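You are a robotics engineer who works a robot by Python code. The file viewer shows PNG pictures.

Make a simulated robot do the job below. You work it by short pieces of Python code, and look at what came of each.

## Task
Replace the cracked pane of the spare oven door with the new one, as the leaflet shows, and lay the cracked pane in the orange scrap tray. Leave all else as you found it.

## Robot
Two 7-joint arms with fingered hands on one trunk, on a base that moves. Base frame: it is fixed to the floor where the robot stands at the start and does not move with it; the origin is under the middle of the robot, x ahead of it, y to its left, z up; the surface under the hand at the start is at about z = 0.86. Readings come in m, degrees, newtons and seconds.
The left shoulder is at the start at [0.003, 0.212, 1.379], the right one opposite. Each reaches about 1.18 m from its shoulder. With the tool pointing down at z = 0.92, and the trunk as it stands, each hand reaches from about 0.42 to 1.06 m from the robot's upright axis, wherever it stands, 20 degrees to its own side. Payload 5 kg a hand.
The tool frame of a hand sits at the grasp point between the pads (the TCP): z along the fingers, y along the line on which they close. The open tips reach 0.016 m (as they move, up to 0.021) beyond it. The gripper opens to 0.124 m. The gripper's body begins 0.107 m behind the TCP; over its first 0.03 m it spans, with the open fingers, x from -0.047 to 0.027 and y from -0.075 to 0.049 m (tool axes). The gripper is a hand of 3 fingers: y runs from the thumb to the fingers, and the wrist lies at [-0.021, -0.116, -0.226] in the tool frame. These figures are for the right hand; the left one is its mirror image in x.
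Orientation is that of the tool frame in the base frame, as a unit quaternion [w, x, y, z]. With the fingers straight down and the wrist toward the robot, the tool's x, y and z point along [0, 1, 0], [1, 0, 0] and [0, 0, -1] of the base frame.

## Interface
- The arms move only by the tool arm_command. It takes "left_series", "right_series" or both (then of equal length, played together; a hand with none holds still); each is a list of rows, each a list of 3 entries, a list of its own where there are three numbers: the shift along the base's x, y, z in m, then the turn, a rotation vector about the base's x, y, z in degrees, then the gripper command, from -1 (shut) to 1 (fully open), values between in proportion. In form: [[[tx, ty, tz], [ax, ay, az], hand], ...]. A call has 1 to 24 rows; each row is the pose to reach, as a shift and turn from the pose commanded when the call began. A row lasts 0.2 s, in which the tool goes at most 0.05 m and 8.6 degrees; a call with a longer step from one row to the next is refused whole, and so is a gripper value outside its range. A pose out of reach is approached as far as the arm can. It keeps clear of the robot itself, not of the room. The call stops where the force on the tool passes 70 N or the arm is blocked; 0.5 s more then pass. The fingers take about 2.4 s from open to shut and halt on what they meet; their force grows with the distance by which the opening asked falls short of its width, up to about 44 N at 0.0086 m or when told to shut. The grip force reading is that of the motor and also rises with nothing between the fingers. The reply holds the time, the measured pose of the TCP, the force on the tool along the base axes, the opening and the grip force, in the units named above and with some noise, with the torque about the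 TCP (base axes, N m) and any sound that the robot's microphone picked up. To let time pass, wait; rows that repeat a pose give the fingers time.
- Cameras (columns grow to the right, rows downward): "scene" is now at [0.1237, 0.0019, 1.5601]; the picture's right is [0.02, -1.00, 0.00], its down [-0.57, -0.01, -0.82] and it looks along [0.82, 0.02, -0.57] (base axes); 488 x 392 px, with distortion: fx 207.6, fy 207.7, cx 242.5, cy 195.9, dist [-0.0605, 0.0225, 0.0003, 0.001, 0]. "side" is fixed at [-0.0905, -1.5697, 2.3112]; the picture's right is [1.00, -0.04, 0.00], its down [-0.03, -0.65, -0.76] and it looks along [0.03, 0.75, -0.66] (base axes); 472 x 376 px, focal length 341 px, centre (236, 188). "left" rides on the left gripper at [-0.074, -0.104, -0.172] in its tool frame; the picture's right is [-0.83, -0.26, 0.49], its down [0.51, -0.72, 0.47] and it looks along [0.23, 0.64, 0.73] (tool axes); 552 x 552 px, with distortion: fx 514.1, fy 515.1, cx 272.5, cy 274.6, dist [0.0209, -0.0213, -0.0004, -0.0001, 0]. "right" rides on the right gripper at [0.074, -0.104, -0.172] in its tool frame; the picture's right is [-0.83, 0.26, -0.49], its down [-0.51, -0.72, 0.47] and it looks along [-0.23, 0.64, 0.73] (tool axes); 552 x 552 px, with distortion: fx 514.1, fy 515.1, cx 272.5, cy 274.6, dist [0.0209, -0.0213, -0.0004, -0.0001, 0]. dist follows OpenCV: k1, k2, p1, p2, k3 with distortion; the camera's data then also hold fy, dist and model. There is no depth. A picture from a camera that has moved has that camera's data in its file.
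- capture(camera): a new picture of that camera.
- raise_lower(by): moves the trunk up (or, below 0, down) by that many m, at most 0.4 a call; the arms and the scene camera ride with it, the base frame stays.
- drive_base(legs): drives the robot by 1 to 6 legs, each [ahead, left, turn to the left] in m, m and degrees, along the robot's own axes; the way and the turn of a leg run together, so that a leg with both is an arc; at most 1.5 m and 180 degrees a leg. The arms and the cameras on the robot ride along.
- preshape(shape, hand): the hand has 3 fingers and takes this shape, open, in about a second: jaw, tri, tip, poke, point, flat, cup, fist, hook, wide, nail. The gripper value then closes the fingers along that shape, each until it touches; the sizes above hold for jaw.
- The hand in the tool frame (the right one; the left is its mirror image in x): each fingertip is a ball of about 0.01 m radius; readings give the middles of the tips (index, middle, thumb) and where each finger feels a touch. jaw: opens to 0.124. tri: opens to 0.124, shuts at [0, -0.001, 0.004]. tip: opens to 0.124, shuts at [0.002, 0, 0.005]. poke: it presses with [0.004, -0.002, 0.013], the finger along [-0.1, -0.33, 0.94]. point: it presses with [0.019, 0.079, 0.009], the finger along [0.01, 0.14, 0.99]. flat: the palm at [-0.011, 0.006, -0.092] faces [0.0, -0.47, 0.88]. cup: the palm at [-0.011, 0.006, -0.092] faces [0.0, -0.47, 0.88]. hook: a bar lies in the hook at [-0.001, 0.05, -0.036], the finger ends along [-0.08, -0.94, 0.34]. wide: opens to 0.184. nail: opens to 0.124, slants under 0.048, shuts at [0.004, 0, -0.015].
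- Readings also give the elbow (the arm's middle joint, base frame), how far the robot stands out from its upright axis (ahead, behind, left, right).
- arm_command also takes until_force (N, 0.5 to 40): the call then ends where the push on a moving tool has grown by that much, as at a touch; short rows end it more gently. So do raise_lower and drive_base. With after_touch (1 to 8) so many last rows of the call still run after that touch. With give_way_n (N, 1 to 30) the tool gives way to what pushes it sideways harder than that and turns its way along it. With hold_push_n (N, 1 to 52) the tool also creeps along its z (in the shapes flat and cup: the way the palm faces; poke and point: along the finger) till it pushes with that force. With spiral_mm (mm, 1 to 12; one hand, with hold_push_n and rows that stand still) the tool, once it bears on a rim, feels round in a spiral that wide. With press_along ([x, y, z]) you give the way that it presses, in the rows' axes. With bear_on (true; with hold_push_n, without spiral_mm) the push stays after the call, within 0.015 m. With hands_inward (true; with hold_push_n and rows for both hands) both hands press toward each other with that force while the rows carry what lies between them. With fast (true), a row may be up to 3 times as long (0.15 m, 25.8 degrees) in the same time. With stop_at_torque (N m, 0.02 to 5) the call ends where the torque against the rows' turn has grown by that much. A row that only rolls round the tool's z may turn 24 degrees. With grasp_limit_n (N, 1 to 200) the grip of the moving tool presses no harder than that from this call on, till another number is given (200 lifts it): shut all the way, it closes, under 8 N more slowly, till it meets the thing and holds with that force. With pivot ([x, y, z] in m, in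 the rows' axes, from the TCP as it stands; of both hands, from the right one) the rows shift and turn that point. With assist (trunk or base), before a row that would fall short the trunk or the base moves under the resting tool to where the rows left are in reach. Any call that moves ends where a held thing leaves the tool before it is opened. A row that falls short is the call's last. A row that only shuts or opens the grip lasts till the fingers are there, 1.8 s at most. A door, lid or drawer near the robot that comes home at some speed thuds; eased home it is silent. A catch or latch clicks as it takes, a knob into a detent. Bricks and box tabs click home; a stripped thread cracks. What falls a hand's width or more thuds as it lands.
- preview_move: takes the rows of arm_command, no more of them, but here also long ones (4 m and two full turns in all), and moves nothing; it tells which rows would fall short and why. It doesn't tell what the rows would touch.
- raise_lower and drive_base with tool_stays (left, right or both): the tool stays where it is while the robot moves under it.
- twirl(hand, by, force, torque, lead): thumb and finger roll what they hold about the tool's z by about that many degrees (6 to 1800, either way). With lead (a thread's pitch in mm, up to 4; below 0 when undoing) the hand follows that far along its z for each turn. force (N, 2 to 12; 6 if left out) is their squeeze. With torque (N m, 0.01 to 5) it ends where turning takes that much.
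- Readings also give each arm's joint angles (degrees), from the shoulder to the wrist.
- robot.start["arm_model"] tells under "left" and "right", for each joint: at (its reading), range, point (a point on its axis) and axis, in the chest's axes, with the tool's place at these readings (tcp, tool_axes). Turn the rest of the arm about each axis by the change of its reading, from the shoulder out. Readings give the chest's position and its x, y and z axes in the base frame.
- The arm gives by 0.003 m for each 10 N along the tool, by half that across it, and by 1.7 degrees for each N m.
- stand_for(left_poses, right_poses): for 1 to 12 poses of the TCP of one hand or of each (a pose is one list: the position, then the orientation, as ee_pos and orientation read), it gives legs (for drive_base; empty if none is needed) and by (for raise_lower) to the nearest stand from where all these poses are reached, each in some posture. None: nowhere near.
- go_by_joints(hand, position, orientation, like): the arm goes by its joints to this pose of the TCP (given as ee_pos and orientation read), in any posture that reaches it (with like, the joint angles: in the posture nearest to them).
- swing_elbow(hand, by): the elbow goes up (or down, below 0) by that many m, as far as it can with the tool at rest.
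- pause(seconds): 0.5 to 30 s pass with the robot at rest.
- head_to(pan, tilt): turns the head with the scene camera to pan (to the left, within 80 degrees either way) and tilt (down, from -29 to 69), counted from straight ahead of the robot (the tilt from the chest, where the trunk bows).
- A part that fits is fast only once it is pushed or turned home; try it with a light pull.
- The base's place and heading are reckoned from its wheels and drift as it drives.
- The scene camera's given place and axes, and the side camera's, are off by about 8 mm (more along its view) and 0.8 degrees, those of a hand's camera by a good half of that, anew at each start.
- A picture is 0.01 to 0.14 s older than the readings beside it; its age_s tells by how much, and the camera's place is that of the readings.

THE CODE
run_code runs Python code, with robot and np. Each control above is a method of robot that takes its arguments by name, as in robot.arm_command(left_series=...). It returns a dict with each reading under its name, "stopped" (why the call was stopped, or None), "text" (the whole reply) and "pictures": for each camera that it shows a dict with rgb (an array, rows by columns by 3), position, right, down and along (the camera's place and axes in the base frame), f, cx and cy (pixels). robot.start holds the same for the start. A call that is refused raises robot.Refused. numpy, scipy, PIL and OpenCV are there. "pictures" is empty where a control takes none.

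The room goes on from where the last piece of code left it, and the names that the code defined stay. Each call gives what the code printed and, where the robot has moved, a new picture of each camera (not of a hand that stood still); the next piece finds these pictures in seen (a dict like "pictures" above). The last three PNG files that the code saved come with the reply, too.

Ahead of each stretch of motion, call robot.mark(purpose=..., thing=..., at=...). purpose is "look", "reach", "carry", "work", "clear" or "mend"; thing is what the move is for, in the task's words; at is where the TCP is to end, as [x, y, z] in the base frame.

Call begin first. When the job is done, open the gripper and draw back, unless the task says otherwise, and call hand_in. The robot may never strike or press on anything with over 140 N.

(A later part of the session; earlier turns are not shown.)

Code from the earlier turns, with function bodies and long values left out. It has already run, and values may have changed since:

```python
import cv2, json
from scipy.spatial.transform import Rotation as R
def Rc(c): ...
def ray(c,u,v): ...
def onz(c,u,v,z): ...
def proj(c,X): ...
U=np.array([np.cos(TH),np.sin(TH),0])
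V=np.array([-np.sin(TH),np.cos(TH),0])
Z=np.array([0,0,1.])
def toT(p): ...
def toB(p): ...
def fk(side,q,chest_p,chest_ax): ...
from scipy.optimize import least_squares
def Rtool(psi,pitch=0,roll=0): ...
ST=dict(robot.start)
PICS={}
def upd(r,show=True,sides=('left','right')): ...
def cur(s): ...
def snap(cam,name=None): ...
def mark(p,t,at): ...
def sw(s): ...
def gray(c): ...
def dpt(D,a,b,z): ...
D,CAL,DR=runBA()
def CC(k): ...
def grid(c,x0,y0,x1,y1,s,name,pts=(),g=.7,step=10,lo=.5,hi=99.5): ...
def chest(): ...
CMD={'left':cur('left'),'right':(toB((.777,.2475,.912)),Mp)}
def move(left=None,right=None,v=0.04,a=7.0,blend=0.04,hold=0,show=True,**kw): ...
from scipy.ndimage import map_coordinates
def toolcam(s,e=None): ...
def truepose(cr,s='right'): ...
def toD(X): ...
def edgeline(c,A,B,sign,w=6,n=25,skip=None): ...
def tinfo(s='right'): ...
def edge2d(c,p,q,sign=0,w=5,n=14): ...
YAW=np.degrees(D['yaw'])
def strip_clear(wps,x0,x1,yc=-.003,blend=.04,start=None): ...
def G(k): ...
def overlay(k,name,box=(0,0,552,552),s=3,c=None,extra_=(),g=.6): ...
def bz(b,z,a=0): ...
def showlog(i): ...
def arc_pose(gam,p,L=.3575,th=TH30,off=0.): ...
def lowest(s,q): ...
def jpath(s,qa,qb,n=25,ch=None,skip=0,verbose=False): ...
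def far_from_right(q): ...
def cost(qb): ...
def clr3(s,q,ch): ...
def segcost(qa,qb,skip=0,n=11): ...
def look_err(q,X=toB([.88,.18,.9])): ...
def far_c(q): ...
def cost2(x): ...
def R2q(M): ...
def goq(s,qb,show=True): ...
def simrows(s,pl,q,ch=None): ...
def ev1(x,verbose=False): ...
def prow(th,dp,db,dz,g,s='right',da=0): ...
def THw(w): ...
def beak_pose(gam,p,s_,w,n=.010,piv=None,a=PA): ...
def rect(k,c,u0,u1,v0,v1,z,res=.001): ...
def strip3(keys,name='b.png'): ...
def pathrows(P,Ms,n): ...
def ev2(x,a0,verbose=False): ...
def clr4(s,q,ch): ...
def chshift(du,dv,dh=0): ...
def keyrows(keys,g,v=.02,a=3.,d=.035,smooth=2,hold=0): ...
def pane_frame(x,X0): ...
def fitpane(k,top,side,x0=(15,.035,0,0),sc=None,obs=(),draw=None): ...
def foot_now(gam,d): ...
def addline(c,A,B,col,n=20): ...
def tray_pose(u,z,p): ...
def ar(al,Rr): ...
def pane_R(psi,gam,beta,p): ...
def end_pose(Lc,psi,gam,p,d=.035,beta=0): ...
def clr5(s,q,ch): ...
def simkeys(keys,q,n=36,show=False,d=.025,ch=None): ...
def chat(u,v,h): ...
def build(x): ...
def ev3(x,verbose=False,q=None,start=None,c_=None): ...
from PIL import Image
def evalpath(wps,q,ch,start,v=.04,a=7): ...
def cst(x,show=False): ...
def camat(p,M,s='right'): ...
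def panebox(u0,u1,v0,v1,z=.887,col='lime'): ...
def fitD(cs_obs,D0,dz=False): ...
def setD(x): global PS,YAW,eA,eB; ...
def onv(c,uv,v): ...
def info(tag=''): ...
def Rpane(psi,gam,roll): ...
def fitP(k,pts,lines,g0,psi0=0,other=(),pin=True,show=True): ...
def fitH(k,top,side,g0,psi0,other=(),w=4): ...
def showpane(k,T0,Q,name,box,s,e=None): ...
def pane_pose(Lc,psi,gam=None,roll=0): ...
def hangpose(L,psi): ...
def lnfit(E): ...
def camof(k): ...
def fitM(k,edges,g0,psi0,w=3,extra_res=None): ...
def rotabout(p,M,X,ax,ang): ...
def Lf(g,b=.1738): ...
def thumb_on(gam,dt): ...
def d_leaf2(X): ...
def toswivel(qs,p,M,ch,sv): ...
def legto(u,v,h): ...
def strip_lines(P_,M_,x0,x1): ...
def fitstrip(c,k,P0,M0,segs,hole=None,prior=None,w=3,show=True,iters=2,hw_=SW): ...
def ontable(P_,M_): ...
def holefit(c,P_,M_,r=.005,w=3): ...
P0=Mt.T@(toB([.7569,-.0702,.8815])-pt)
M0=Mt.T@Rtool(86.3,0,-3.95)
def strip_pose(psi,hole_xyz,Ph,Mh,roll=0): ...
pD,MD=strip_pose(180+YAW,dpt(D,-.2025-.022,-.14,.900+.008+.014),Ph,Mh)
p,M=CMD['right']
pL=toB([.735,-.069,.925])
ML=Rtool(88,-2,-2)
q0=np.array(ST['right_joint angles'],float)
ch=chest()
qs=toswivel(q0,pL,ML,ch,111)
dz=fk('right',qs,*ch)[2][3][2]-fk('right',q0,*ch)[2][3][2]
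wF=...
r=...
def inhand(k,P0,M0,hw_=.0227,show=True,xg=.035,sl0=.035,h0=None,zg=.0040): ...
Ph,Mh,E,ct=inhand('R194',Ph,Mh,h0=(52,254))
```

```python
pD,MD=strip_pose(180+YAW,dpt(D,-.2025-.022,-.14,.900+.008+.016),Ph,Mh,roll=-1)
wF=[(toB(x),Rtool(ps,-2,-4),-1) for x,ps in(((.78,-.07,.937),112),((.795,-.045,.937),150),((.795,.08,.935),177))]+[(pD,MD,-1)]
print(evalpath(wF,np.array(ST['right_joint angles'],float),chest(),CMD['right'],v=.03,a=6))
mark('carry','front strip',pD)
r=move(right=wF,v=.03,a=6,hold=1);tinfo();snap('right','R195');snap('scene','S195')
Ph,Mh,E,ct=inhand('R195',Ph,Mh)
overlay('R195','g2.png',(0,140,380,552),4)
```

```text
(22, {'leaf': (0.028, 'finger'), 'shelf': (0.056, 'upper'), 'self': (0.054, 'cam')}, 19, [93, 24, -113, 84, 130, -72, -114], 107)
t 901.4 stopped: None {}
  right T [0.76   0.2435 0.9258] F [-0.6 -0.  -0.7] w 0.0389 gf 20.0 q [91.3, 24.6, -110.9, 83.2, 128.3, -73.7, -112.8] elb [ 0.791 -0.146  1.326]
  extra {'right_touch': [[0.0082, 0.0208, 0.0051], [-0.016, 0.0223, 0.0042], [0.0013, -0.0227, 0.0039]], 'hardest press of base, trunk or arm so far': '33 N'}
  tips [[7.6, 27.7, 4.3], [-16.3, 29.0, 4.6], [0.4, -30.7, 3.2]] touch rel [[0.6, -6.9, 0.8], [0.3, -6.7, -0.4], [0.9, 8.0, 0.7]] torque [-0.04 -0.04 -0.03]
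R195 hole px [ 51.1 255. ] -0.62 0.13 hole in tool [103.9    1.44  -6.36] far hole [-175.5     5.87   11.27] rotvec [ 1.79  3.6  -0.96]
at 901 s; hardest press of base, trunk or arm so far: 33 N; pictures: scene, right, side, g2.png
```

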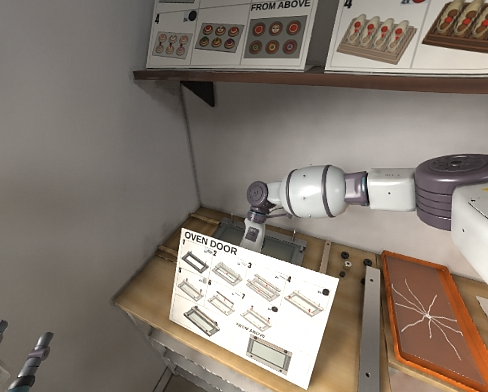

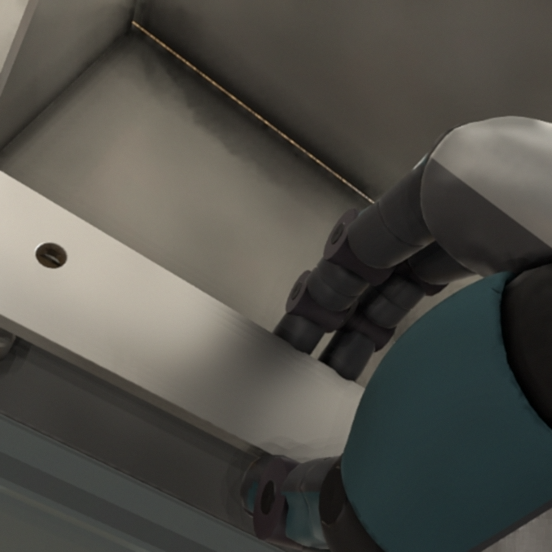

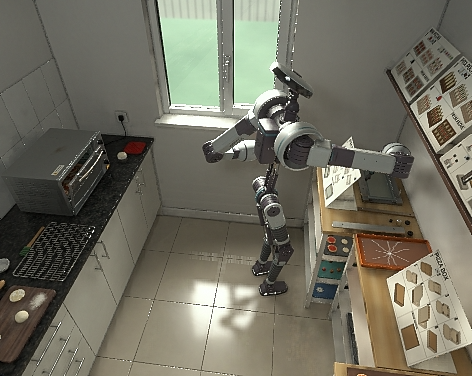

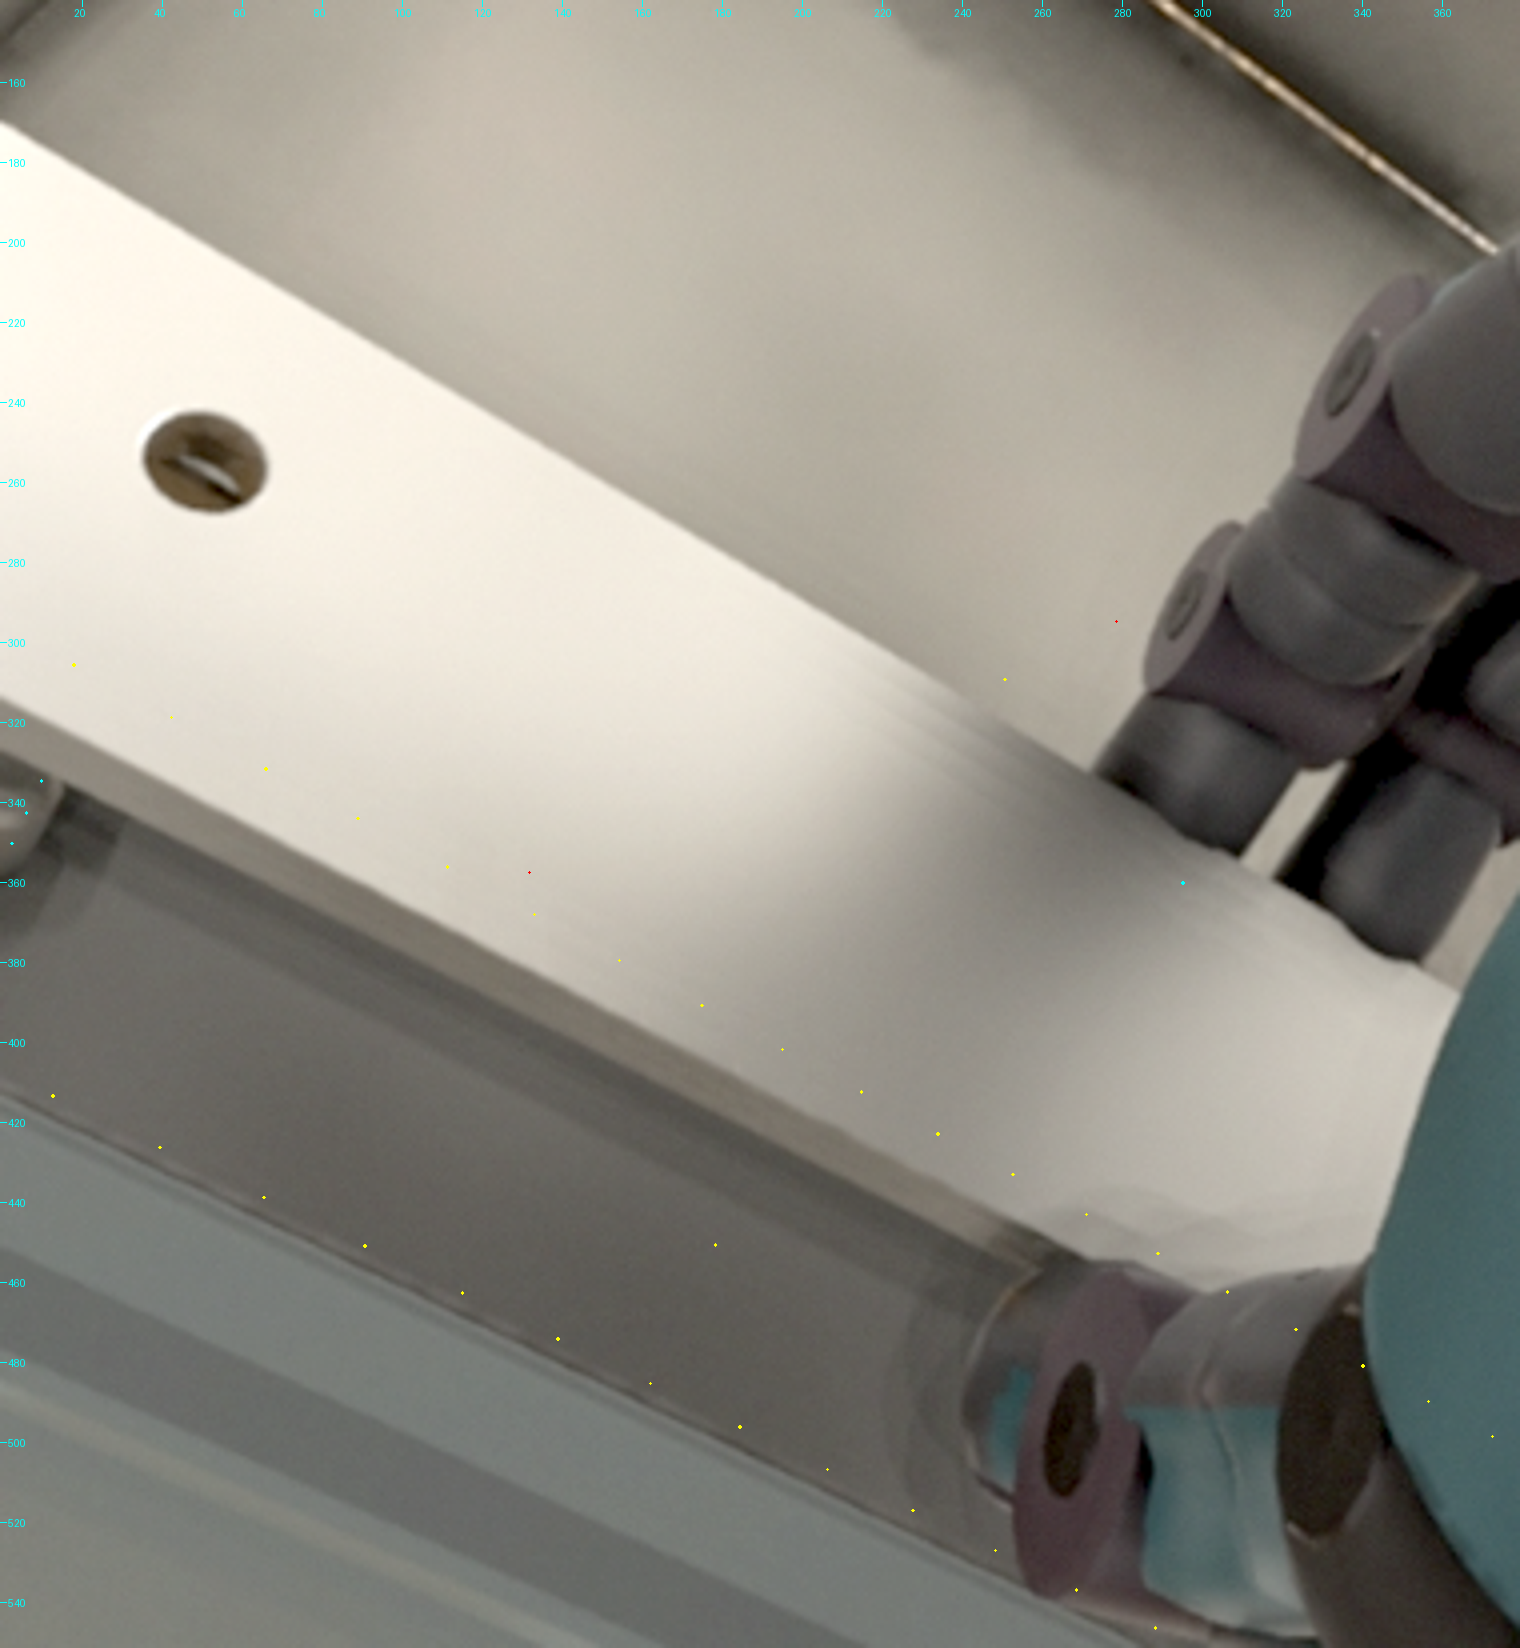

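```python
def snapavg(name,n=6):
    cs=[snap('right') for _ in range(n)];c=dict(cs[-1]);c['rgb']=np.mean([x['rgb'] for x in cs],0).round().astype(np.uint8)
    c['position']=np.mean([x['position'] for x in cs],0);Mm=R.from_matrix([Rc(x) for x in cs]).mean().as_matrix();c.update(right=Mm[:,0],down=Mm[:,1],along=Mm[:,2]);PICS[name]=c
    return np.std([x['position'] for x in cs],0),[x['age_s'] for x in cs]
print(snapavg('R196'),ST['clock'])
def pinpts(c,X,r=.00435):
    an=np.radians(np.arange(0,360,20));ring=np.outer(np.cos(an),U)+np.outer(np.sin(an),V)
    return [tuple(x)+(col,) for z,col in((0,'cyan'),(-.015,'orange')) for x in proj(c,X+Z*z+r*ring)]
c=CC('R196');grid(PICS['R196'],0,305,60,385,18,'g.png',pinpts(c,dpt(D,-.2025,-.14,.9)),g=.6)
```

```text
(array([0., 0., 0.]), [0.031, 0.031, 0.031, 0.031, 0.031, 0.031]) 901.4
at 901 s; hardest press of base, trunk or arm so far: 33 N; pictures: g.png
```

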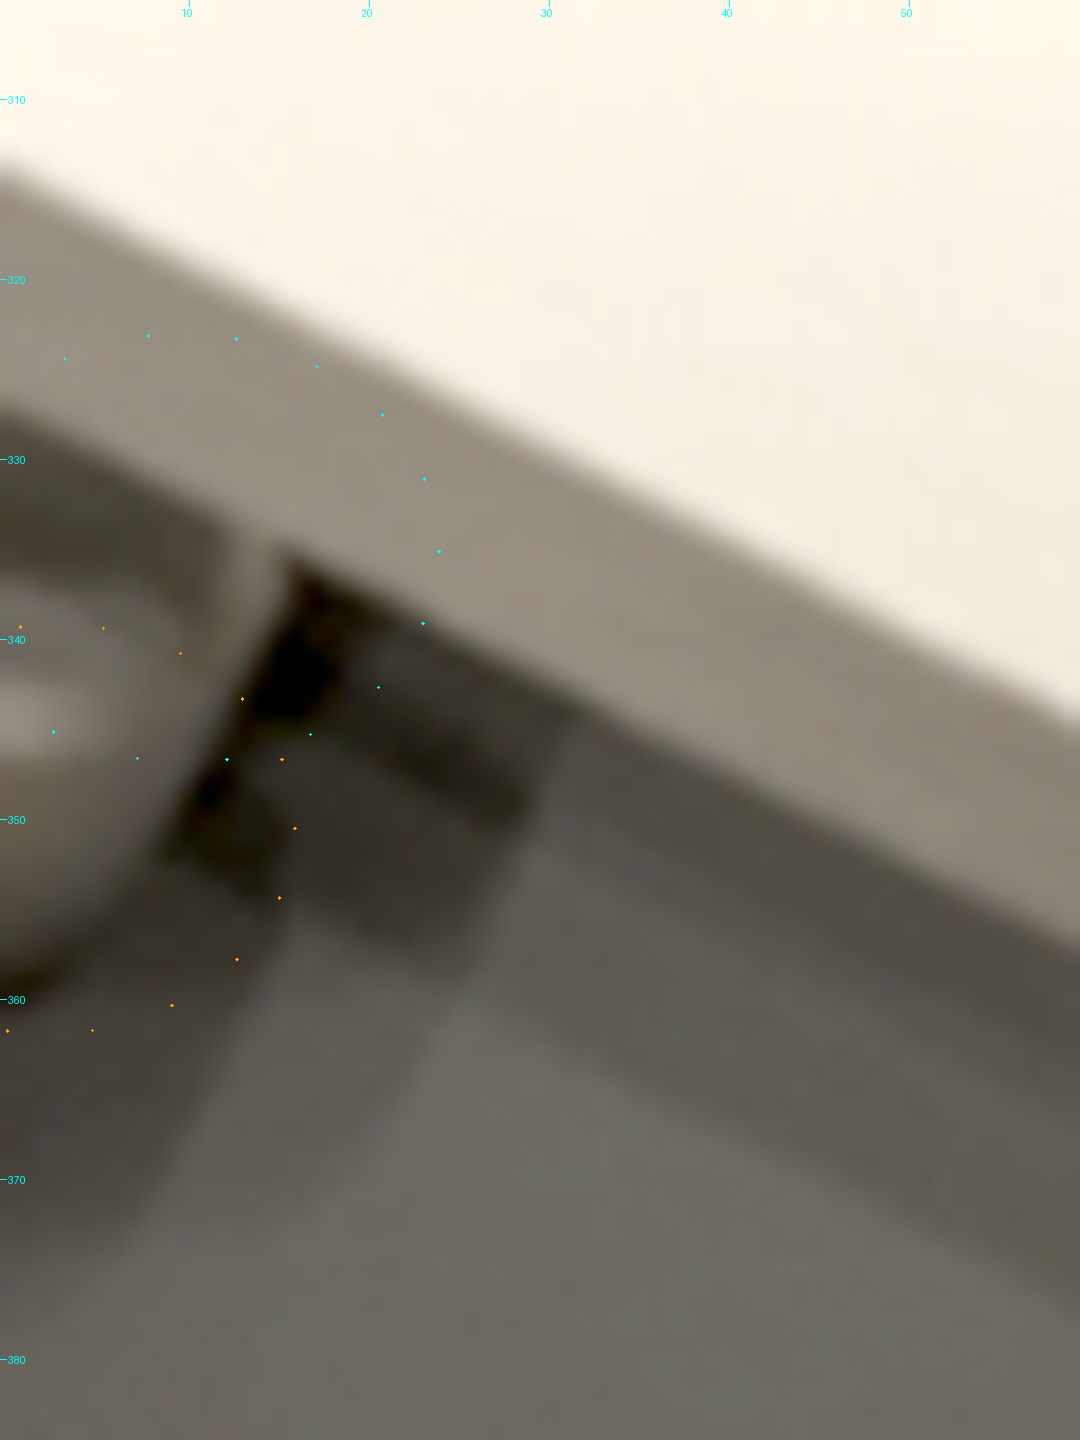

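```python
c=CC('R196');c['rgb']=PICS['R196']['rgb']
def darkline(c,A,B,w=9,n=20,sgn=-1):
    g=cv2.GaussianBlur(gray(c),(0,0),.7);E=[]
    for t in np.linspace(0,1,n):
        a=proj(c,A+(B-A)*t)[0];b=proj(c,A+(B-A)*(t+.01))[0];d=(b-a)/np.linalg.norm(b-a);nn=np.array([d[1],-d[0]]);o=np.arange(-w,w+.01,.1)
        pr=np.mean([map_coordinates(g,[a[1]+nn[1]*o+d[1]*k,a[0]+nn[0]*o+d[0]*k],order=3,mode='nearest',prefilter=False) for k in range(-3,4)],0);E.append(a+nn*o[(pr*sgn).argmax()])
    return np.array(E)
Er=darkline(c,dpt(D,-.1845,-.122,.885),dpt(D,-.1845,-.055,.885));Es=edge2d(PICS['R196'],(15,337),(9,350),w=2,n=6)
print(np.array([toD(onz(c,*e,.885)) for e in Er[::3]]).round(4))
for nm,a_ in(('seal outer',-.175),('seal inner',-.166)):
    E=edgeline(c,dpt(D,a_,-.115,.8804),dpt(D,a_,-.07,.8804),0,w=8,n=6);print(nm,np.array([toD(onz(c,*e,.8804))[:2] for e in E]).round(4).tolist())
def f(x):
    Dd=dict(u=x[0],v=x[1],yaw=x[2]);A,B=dpt(Dd,-.1842,-.1,.885+x[3]),dpt(Dd,-.1842,0,.885+x[3]);n=np.cross(A-c['position'],B-c['position']);n/=np.linalg.norm(n);r=[ray(c,*e)[1]@n*514/.3/2 for e in Er]
    X=dpt(Dd,-.2025,-.14,.885+x[3])
    for e in Es:
        o,d_=ray(c,*e);n=np.cross(d_,Z);n/=np.linalg.norm(n);r.append((abs((X-o)@n)-.0042)/.0002/2)
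    return np.r_[r,x[3]/.0007]
s=least_squares(f,[D['u'],D['v'],D['yaw'],0],x_scale=[.001,.001,.003,.001],loss='soft_l1');print(s.x,s.fun.round(1));xD=s.x
Dd=dict(u=xD[0],v=xD[1],yaw=xD[2]);grid(PICS['R196'],0,305,60,385,12,'g.png',pinpts(c,dpt(Dd,-.2025,-.14,.9),.0042)+[tuple(e)+('red',) for e in Es],g=.6)
print(toT(dpt(Dd,-.2025,-.14,.9)),toT(dpt(D,-.2025,-.14,.9)))
grid(PICS['R196'],0,160,360,552,4,'g2.png',[tuple(e)+('red',) for e in Er]+[tuple(x)+('lime',) for A,B in strip_lines(Ph,Mh,0,.16) for x in proj(ct,np.linspace(A,B,30))],step=20)
```

```text
[[-0.1831 -0.1218  0.885 ]
 [-0.1831 -0.1113  0.885 ]
 [-0.1848 -0.1009  0.885 ]
 [-0.1847 -0.0903  0.885 ]
 [-0.1849 -0.0797  0.885 ]
 [-0.1849 -0.0691  0.885 ]
 [-0.1868 -0.0583  0.885 ]]
seal outer [[-0.1732, -0.1148], [-0.1732, -0.1058], [-0.1731, -0.0969], [-0.1731, -0.088], [-0.173, -0.079], [-0.173, -0.0701]]
seal inner [[-0.1661, -0.115], [-0.1661, -0.106], [-0.166, -0.097], [-0.166, -0.088], [-0.166, -0.079], [-0.166, -0.07]]
[0.978  0.2818 0.0216 0.    ] [  0.3   0.6   1.2   1.5 -15.6   2.4  -3.8  -3.4  -2.7  -2.   -2.1   4.9  -1.4   5.6   6.3  -0.3   0.8  -0.1  -6.2   7.9  -0.    0.2   0.1  -0.   -0.1  -0.2
   0. ]
[0.7786 0.1374 0.9   ] [0.777  0.1396 0.9   ]
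at 901 s; hardest press of base, trunk or arm so far: 33 N; pictures: g.png, g2.png
```

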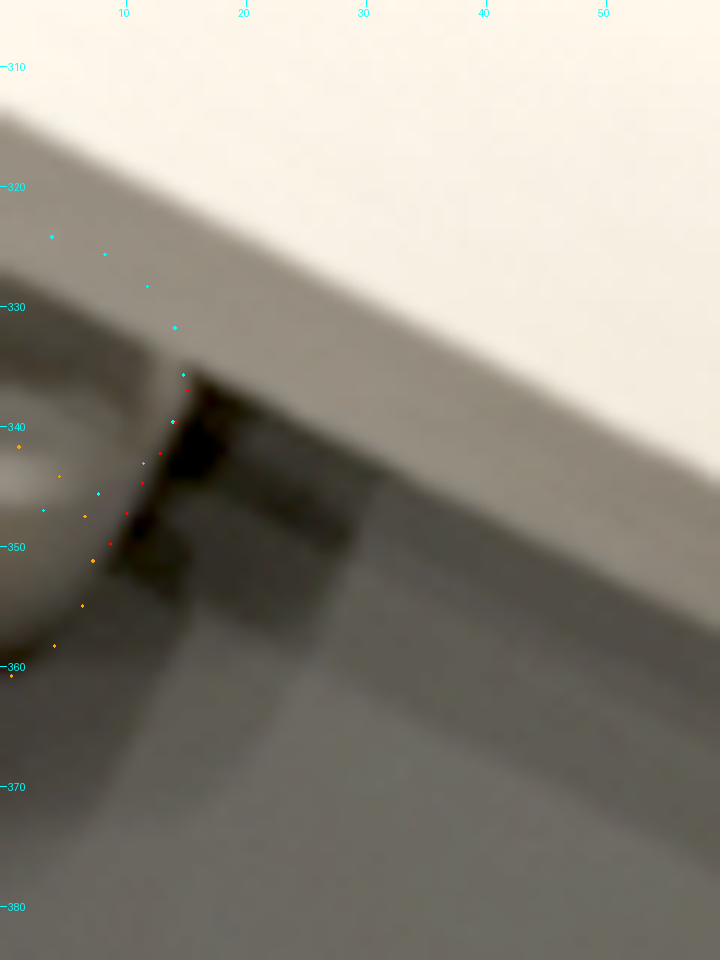

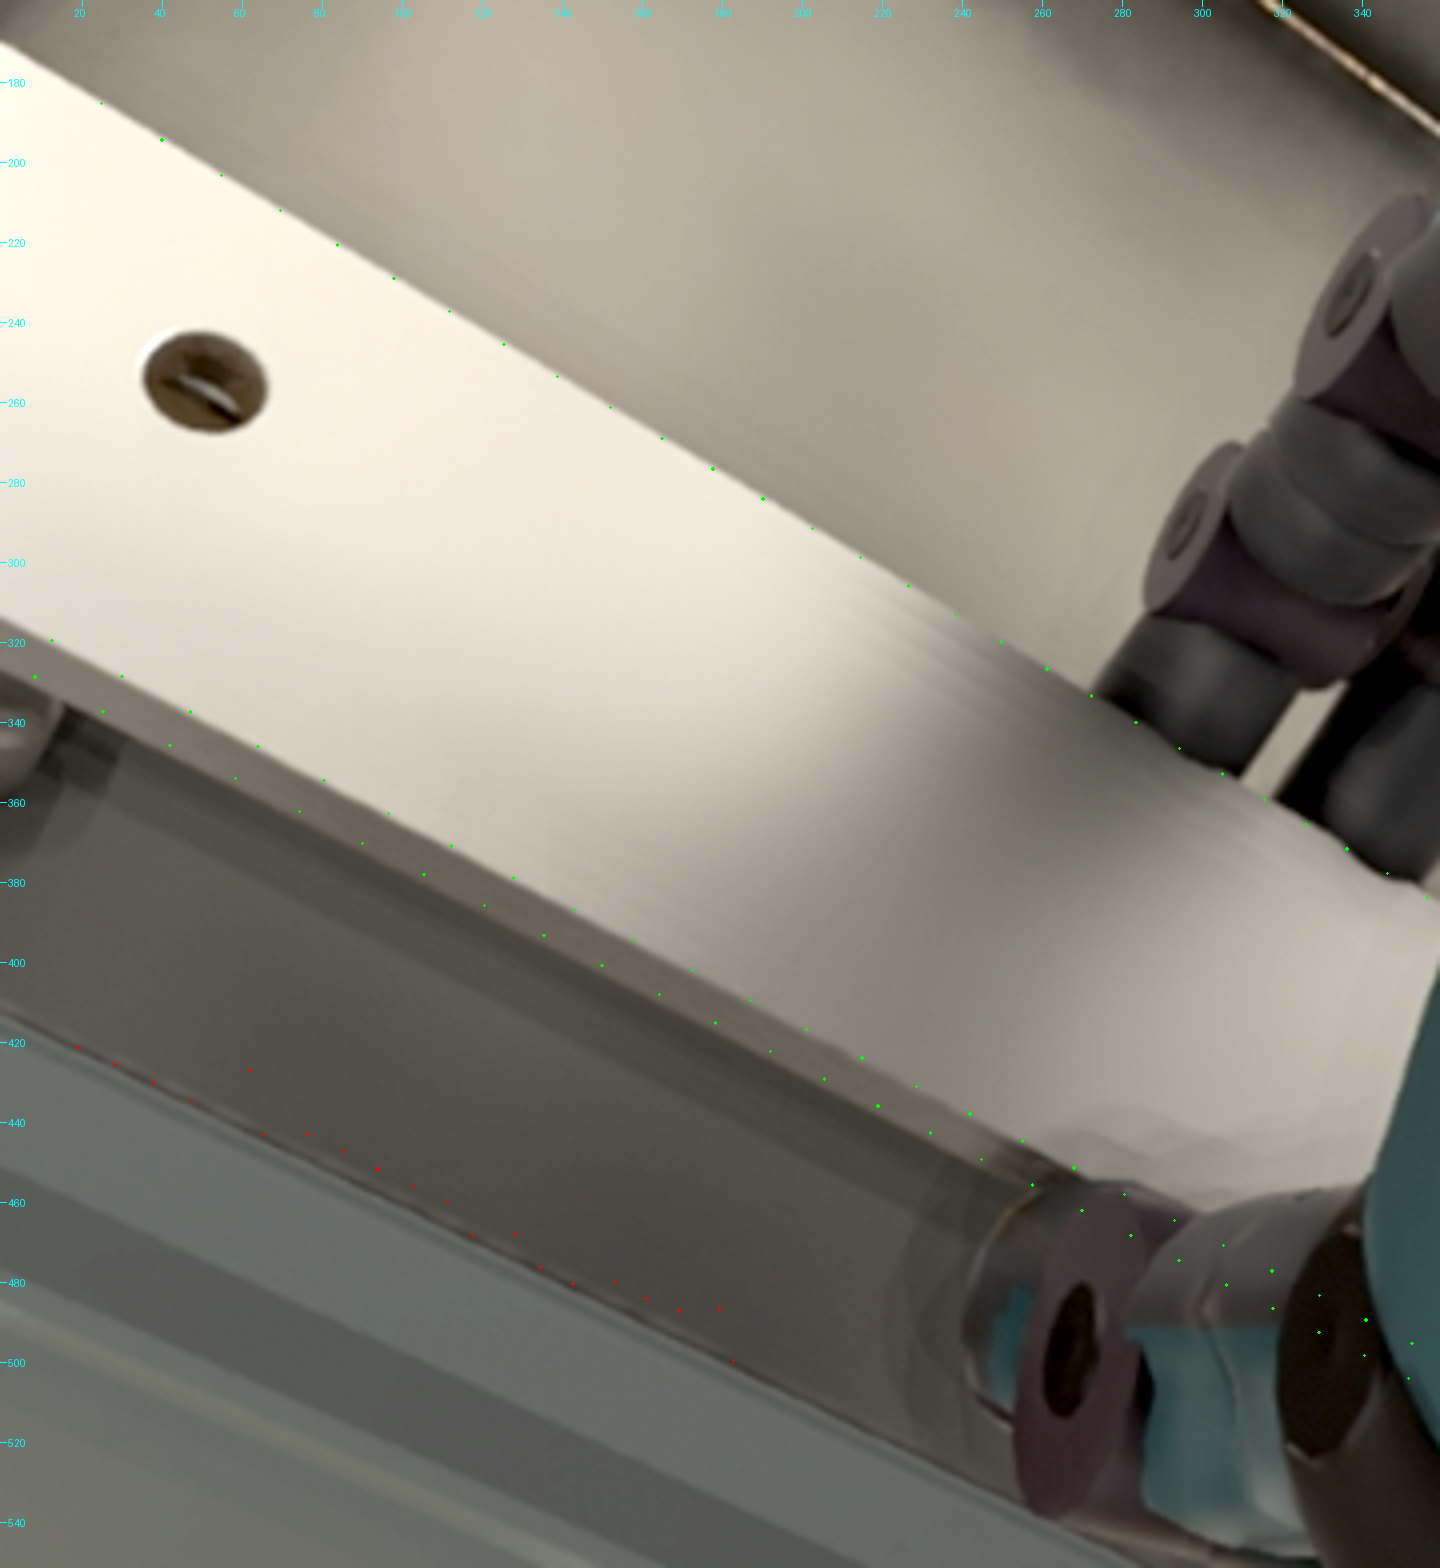

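```python
c0=CC('R190');c0['rgb']=PICS['R190']['rgb']
print('pin top',toD(onz(c0,37.3,356.3,.900)).round(4),'base',toD(onz(c0,27.5,374.3,.885)).round(4))
for nm,a_,z_ in(('rail edge',-.1845,.885),('seal outer',-.174,.8804),('seal inner',-.167,.8804)):
    E=edgeline(c0,dpt(D,a_,-.14,z_),dpt(D,a_,-.05,z_),0,w=4,n=6);print(nm,np.array([toD(onz(c0,*e,z_))[:2] for e in E]).round(4).tolist())
c1=CC('R171');c1['rgb']=PICS['R171']['rgb'];D171=dict(u=.978,v=.2779,yaw=-.012)
Dsave=dict(D);D.update(D171)
print('pin top',toD(onz(c1,62.5,440.2,.900)).round(4))
for nm,uv,z_ in(('seal corner out',(99,470.5),.8804),('seal corner in',(112,460.5),.8804),('rail',(82,486),.885),('rail',(92,410),.885)): print(nm,toD(onz(c1,*uv,z_)).round(4))
D.update(Dsave)
Er=darkline(c,dpt(D,-.1831,-.122,.885),dpt(D,-.1831,-.05,.885),w=2);print(np.array([toD(onz(c,*e,.885))[:2] for e in Er[::3]]).round(4).tolist())
```

```text
pin top [-0.2051 -0.1406  0.9   ] base [-0.2052 -0.1395  0.885 ]
rail edge [[-0.1865, -0.1398], [-0.1867, -0.1218], [-0.1868, -0.1038], [-0.1868, -0.0858], [-0.1869, -0.0678], [-0.1871, -0.0498]]
seal outer [[-0.1761, -0.1399], [-0.1762, -0.1219], [-0.1763, -0.1039], [-0.1765, -0.0859], [-0.1766, -0.068], [-0.1767, -0.05]]
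seal inner [[-0.1651, -0.14], [-0.1692, -0.122], [-0.1694, -0.104], [-0.1695, -0.086], [-0.1696, -0.0681], [-0.1697, -0.0501]]
pin top [-0.2022 -0.1394  0.9   ]
seal corner out [-0.1739 -0.1551  0.8804]
seal corner in [-0.1649 -0.1466  0.8804]
rail [-0.1841 -0.1705  0.885 ]
rail [-0.1868 -0.0989  0.885 ]
[[-0.1831, -0.122], [-0.1832, -0.1106], [-0.1832, -0.0993], [-0.1831, -0.0879], [-0.1831, -0.0765], [-0.1831, -0.0652], [-0.1831, -0.0538]]
at 901 s; hardest press of base, trunk or arm so far: 33 N; pictures: none, as the robot has not moved
```

```python
def f(x):
    X=dpt(D,-.202,x[0],.885);r=[]
    for e in Es:
        o,d_=ray(c,*e);n=np.cross(d_,Z);n/=np.linalg.norm(n);r.append((abs((X-o)@n)-.0042)/.0002)
    return r
bp=least_squares(f,[-.142],x_scale=.001).x[0];PinR=dpt(D,-.202,bp,.9);print(bp,toT(PinR))
pt,Mt=truepose(c);p,M=CMD['right'];print('reading - command',toT(pt-p).round(4),R.from_matrix(Mt@M.T).as_rotvec(degrees=True).round(2))
pw,Mw=pt+Mt@Ph,Mt@Mh;print('strip now: hole',toD(pw+Mw@[.14,.0035,0]).round(4),'far',toD(pw+Mw@[-.14,.0035,0]).round(4))
def goto_strip(psi,hole,roll,pt,Mt):
    "command that moves the strip from where the picture shows it to the target"
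    pD,MD=strip_pose(psi,hole,Ph,Mh,roll);p,M=CMD['right'];Rm=MD@Mt.T;return p+(pD-pt),Rm@M
PSF=180+np.degrees(-.011)
pD,MD=goto_strip(PSF,PinR+Z*(.008+.003),-1.5,pt,Mt);print(toT(pD))
pw,Mw=strip_pose(PSF,PinR+Z*.011,Ph,Mh,-1.5);print('far hole z',(pw+Mw@(Ph+Mh@[-.14,.0035,0]))[2])
mark('carry','front strip',pD)
r=move(right=[(pD+Z*.004,MD,-1),(pD,MD,-1)],v=.008,a=1.5,blend=.004,hold=2);snap('right','R197')
Ph,Mh,E,ct=inhand('R197',Ph,Mh);c=CC('R197');grid(PICS['R197'],20,225,85,290,16,'g.png',pinpts(c,PinR,.0042)[:18],g=.5,lo=.5,hi=70)
```

```text
-0.1423344266092214 [0.7775 0.1373 0.9   ]
reading - command [ 0.0007 -0.0029 -0.0002] [-0.26 -0.15  0.19]
strip now: hole [-0.2218 -0.1424  0.926 ] far [-0.2265  0.1376  0.925 ]
[0.781  0.2441 0.914 ]
far hole z 0.9183295455262046
t 902.9 stopped: None {}
  right T [0.78   0.2427 0.9147] F [ 0.2 -0.3 -1.9] w 0.0389 gf 19.7 q [89.4, 25.1, -109.4, 79.8, 128.5, -74.1, -115.8] elb [ 0.788 -0.15   1.311]
  extra {'left_mean force': [0.01, -0.01, -0.02], 'right_mean force': [0.06, 0.48, -1.1], 'right_touch': [[0.0079, 0.0213, 0.0053], [-0.0166, 0.0221, 0.004], [0.0008, -0.0226, 0.0043]], 'hardest press of base, trunk or arm so far': '33 N'}
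R197 hole px [ 51.2 254.9] -0.54 0.14 hole in tool [103.96   1.72  -6.01] far hole [-175.52    5.47   10.56] rotvec [ 1.75  3.38 -0.82]
at 903 s; hardest press of base, trunk or arm so far: 33 N; pictures: scene, right, side, g.png
```

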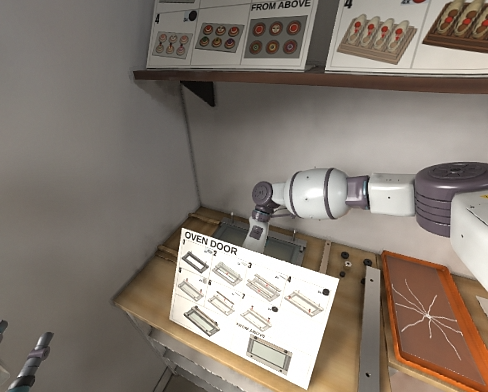

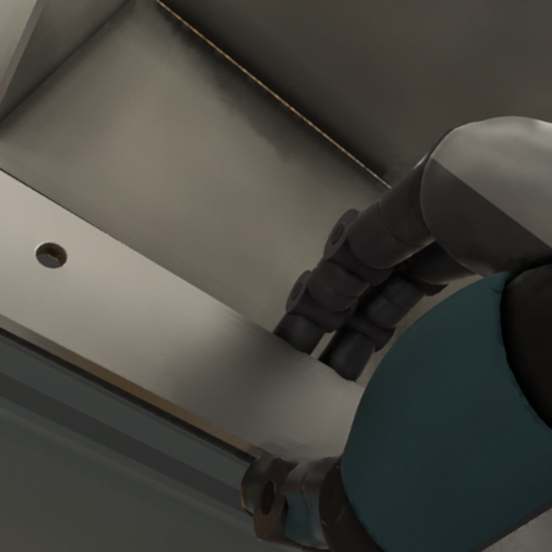

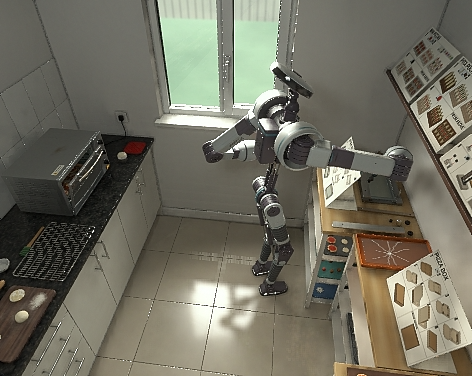

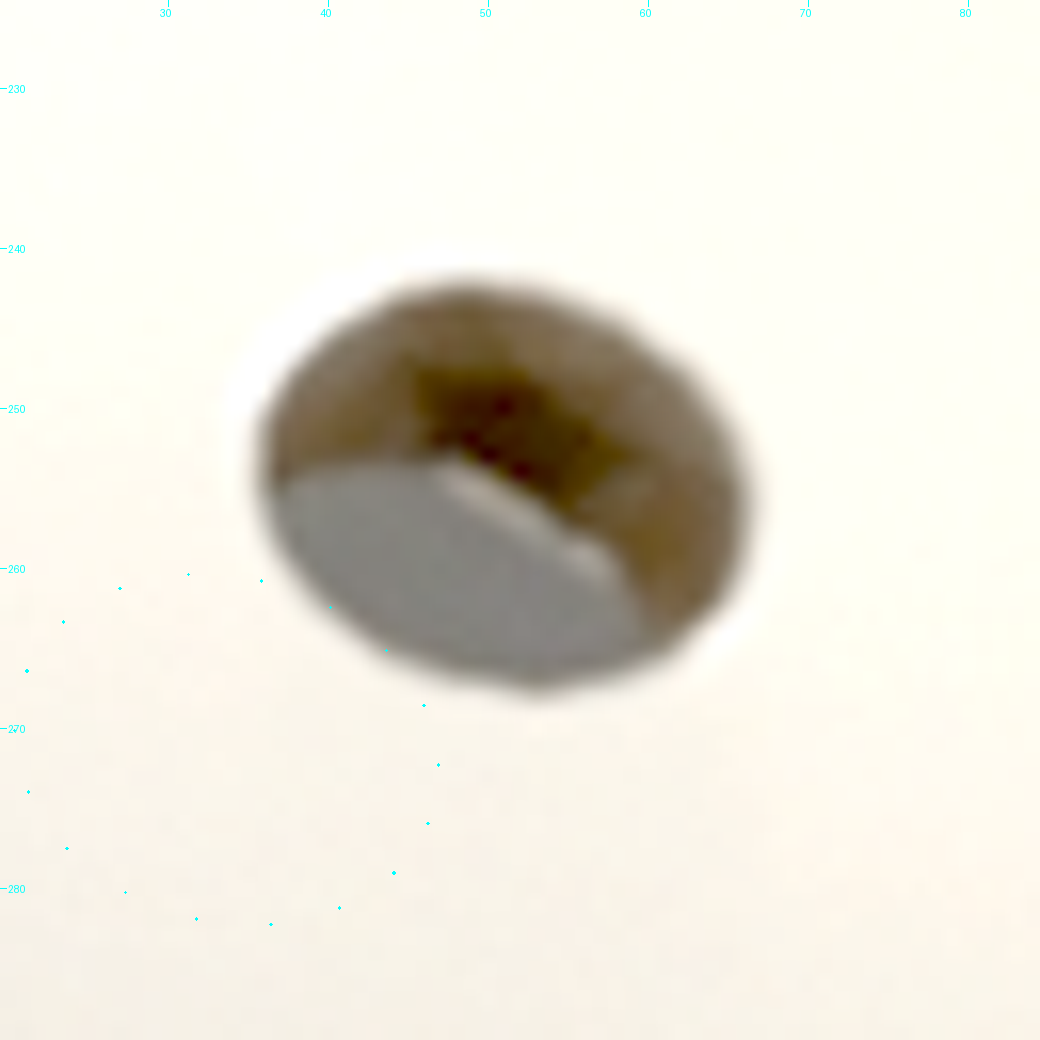

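```python
def strip_report(k,show=True):
    c=CC(k);pt,Mt=truepose(c);p,M=CMD['right'];pw,Mw=pt+Mt@Ph,Mt@Mh
    if show: print(k,'reading - command',toT(pt-p).round(4),R.from_matrix(Mt@M.T).as_rotvec(degrees=True).round(2),'ee',toT(cur('right')[0]-p).round(4),'\n  hole',toD(pw+Mw@[.14,.0035,0]).round(4),'far',toD(pw+Mw@[-.14,.0035,0]).round(4))
    return c,pt,Mt
c,pt,Mt=strip_report('R197');print(toD(PinR))
def seal_a(c,b0,b1,a0=(-.1731,-.1661),w=8):
    for a_ in a0:
        E=edgeline(c,dpt(D,a_,b0,.8804),dpt(D,a_,b1,.8804),0,w=w,n=8);X=np.array([toD(onz(c,*e,.8804))[:2] for e in E]);k_=np.polyfit(X[:,1],X[:,0],1);print('  line a at b0 %.4f slope %.4f'%(np.polyval(k_,b0),k_[0]),'res %.2f mm'%(np.abs(np.polyval(k_,X[:,1])-X[:,0]).max()*1000))
seal_a(c,-.125,-.06)
r_=robot.capture(camera='right');print({k:v for k,v in r_.items() if k!='pictures'})
```

```text
R197 reading - command [-0.0002 -0.0008  0.0011] [ 0.03 -0.03 -0.11] ee [-0.001  -0.0014  0.0007] 
  hole [-0.2038 -0.1403  0.9114] far [-0.2011  0.1396  0.9211]
[-0.202  -0.1423  0.9   ]
  line a at b0 -0.1737 slope 0.0069 res 0.06 mm
  line a at b0 -0.1666 slope 0.0053 res 0.04 mm
{'stopped': None, 'text': 'taken', 'taken': ''}
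at 903 s; hardest press of base, trunk or arm so far: 33 N; pictures: none, as the robot has not moved
```

```python
PinR=dpt(D,-.2025,-.1423,.9);PSF=180+np.degrees(-.009-.0042)
pD,MD=goto_strip(PSF,PinR+Z*(.008+.0015),-1.7,pt,Mt);print(toT(pD-CMD['right'][0]))
r=move(right=[(pD,MD,-1)],v=.002,a=.5,hold=2);snap('right','R198')
Ph,Mh,E,ct=inhand('R198',Ph,Mh);c,pt,Mt=strip_report('R198');seal_a(c,-.125,-.06)
def holeview(k,c,Pin,name='g.png',r=.0042):
    pt,Mt=truepose(c);pw,Mw=pt+Mt@Ph,Mt@Mh;an=np.radians(np.arange(0,360,15));ring=np.c_[np.cos(an),np.sin(an),0*an]*.005
    pts=[tuple(x)+('lime',) for x in proj(c,pw+(ring+[.14,.0035,.008])@Mw.T)];h=proj(c,pw+Mw@[.14,.0035,0])[0].astype(int)
    grid(PICS[k],max(0,h[0]-32),h[1]-28,h[0]+32,h[1]+36,16,name,pinpts(c,Pin,r)[:18]+pts,g=.6,lo=.5,hi=60)
holeview('R198',c,PinR)
```

```text
[ 0.0007 -0.002  -0.0024]
t 904.2 stopped: None {}
  right T [0.7804 0.2412 0.9115] F [-0.   0.6 -1.2] w 0.0389 gf 20.1 q [90.2, 24.9, -110.7, 79.9, 128.9, -73.9, -116.2] elb [ 0.789 -0.149  1.312]
  extra {'left_mean force': [0.16, 0.21, -0.1], 'right_mean force': [-0.15, -0.26, -1.09], 'right_touch': [[0.0076, 0.0206, 0.0052], [-0.0166, 0.0235, 0.004], [0.0008, -0.0231, 0.0036]], 'hardest press of base, trunk or arm so far': '33 N'}
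R198 hole px [ 51.3 254.8] -0.59 0.14 hole in tool [103.93   1.71  -6.2 ] far hole [-175.56    5.2    10.25] rotvec [ 1.44  3.36 -0.76]
R198 reading - command [-0.0009 -0.0038 -0.0006] [-0.19  0.08  0.01] ee [-0.0013 -0.0009 -0.    ] 
  hole [-0.203  -0.1453  0.9084] far [-0.2021  0.1346  0.9156]
  line a at b0 -0.1739 slope 0.0069 res 0.05 mm
  line a at b0 -0.1668 slope 0.0062 res 0.05 mm
at 904 s; hardest press of base, trunk or arm so far: 33 N; pictures: scene, right, side, g.png
```

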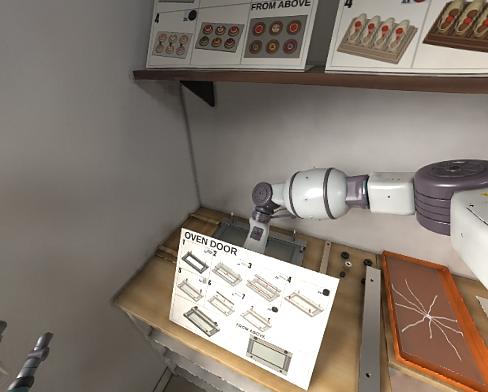

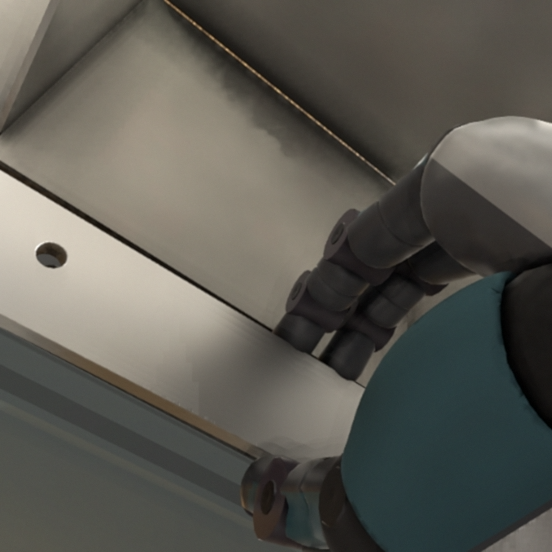

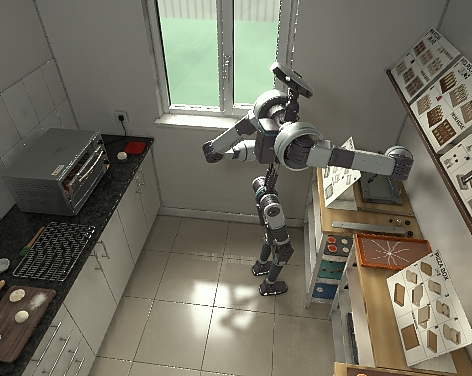

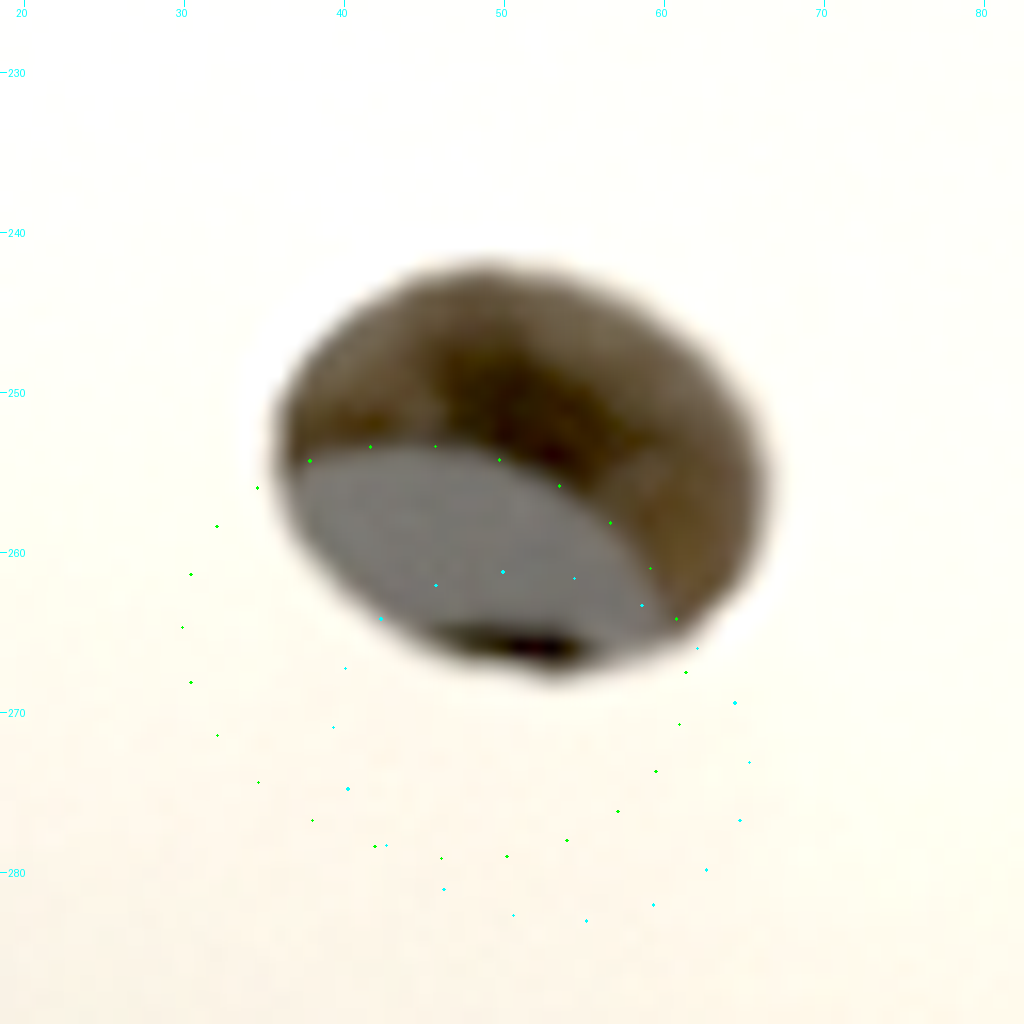

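```python
im=Image.new('RGB',(3*660,660))
for i,k in enumerate(('R196','R197','R198')):
    a=PICS[k]['rgb'][:220,:220].astype(float);a=(np.clip(a/np.percentile(a,70),0,1)**.9*255).astype(np.uint8);im.paste(Image.fromarray(a).resize((660,660),Image.BICUBIC),(660*i,0))
im.save('m.png')
for k,(A,B),(A2,B2) in(('R196',((10,140),(110,45)),((150,35),(340,178))),('R197',((10,115),(130,8)),((175,15),(350,155))),('R198',((10,124),(130,18)),((180,13),(360,158)))):
    c=CC(k);c['rgb']=PICS[k]['rgb'];g=cv2.GaussianBlur(gray(c),(0,0),1.);out=[]
    for (a,b),sg in(((A,B),-1),((A2,B2),1)):
        a=np.array(a,float);b=np.array(b,float);d=(b-a)/np.linalg.norm(b-a);nn=np.array([d[1],-d[0]]);E=[]
        for t in np.linspace(0,1,12):
            x=a+(b-a)*t;o=np.arange(-12,12.01,.1);pr=np.mean([map_coordinates(g,[x[1]+nn[1]*o+d[1]*j,x[0]+nn[0]*o+d[0]*j],order=3,mode='nearest',prefilter=False) for j in range(-4,5)],0);E.append(x+nn*o[(pr*sg).argmax()])
        X=np.array([toT(onz(c,*e,.863)) for e in E]);out.append(X)
    k1=np.polyfit(out[0][:,0],out[0][:,1],1);k2=np.polyfit(out[1][:,1],out[1][:,0],1)
    print(k,'gusset v at u=.64: %.4f slope %.4f res %.2f'%(np.polyval(k1,.64),k1[0],1000*np.std(np.polyval(k1,out[0][:,0])-out[0][:,1])),'board u at v=.2: %.4f slope %.4f res %.2f'%(np.polyval(k2,.2),k2[0],1000*np.std(np.polyval(k2,out[1][:,1])-out[1][:,0])),'cam tcp',toT(truepose(c)[0]).round(4),'ee',toT(PICS[k]['st']['right_ee_pos']).round(4))
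```

```text
R196 gusset v at u=.64: 0.0838 slope -0.0148 res 0.35 board u at v=.2: 0.5294 slope 0.0080 res 0.05 cam tcp [0.76   0.2414 0.9257] ee [0.76   0.2435 0.9258]
R197 gusset v at u=.64: 0.0856 slope -0.0083 res 0.11 board u at v=.2: 0.5286 slope 0.0102 res 0.06 cam tcp [0.7808 0.2433 0.9151] ee [0.78   0.2427 0.9147]
R198 gusset v at u=.64: 0.0842 slope -0.0091 res 0.07 board u at v=.2: 0.5293 slope 0.0116 res 0.04 cam tcp [0.7808 0.2383 0.9109] ee [0.7804 0.2412 0.9115]
at 904 s; hardest press of base, trunk or arm so far: 33 N; pictures: m.png
```

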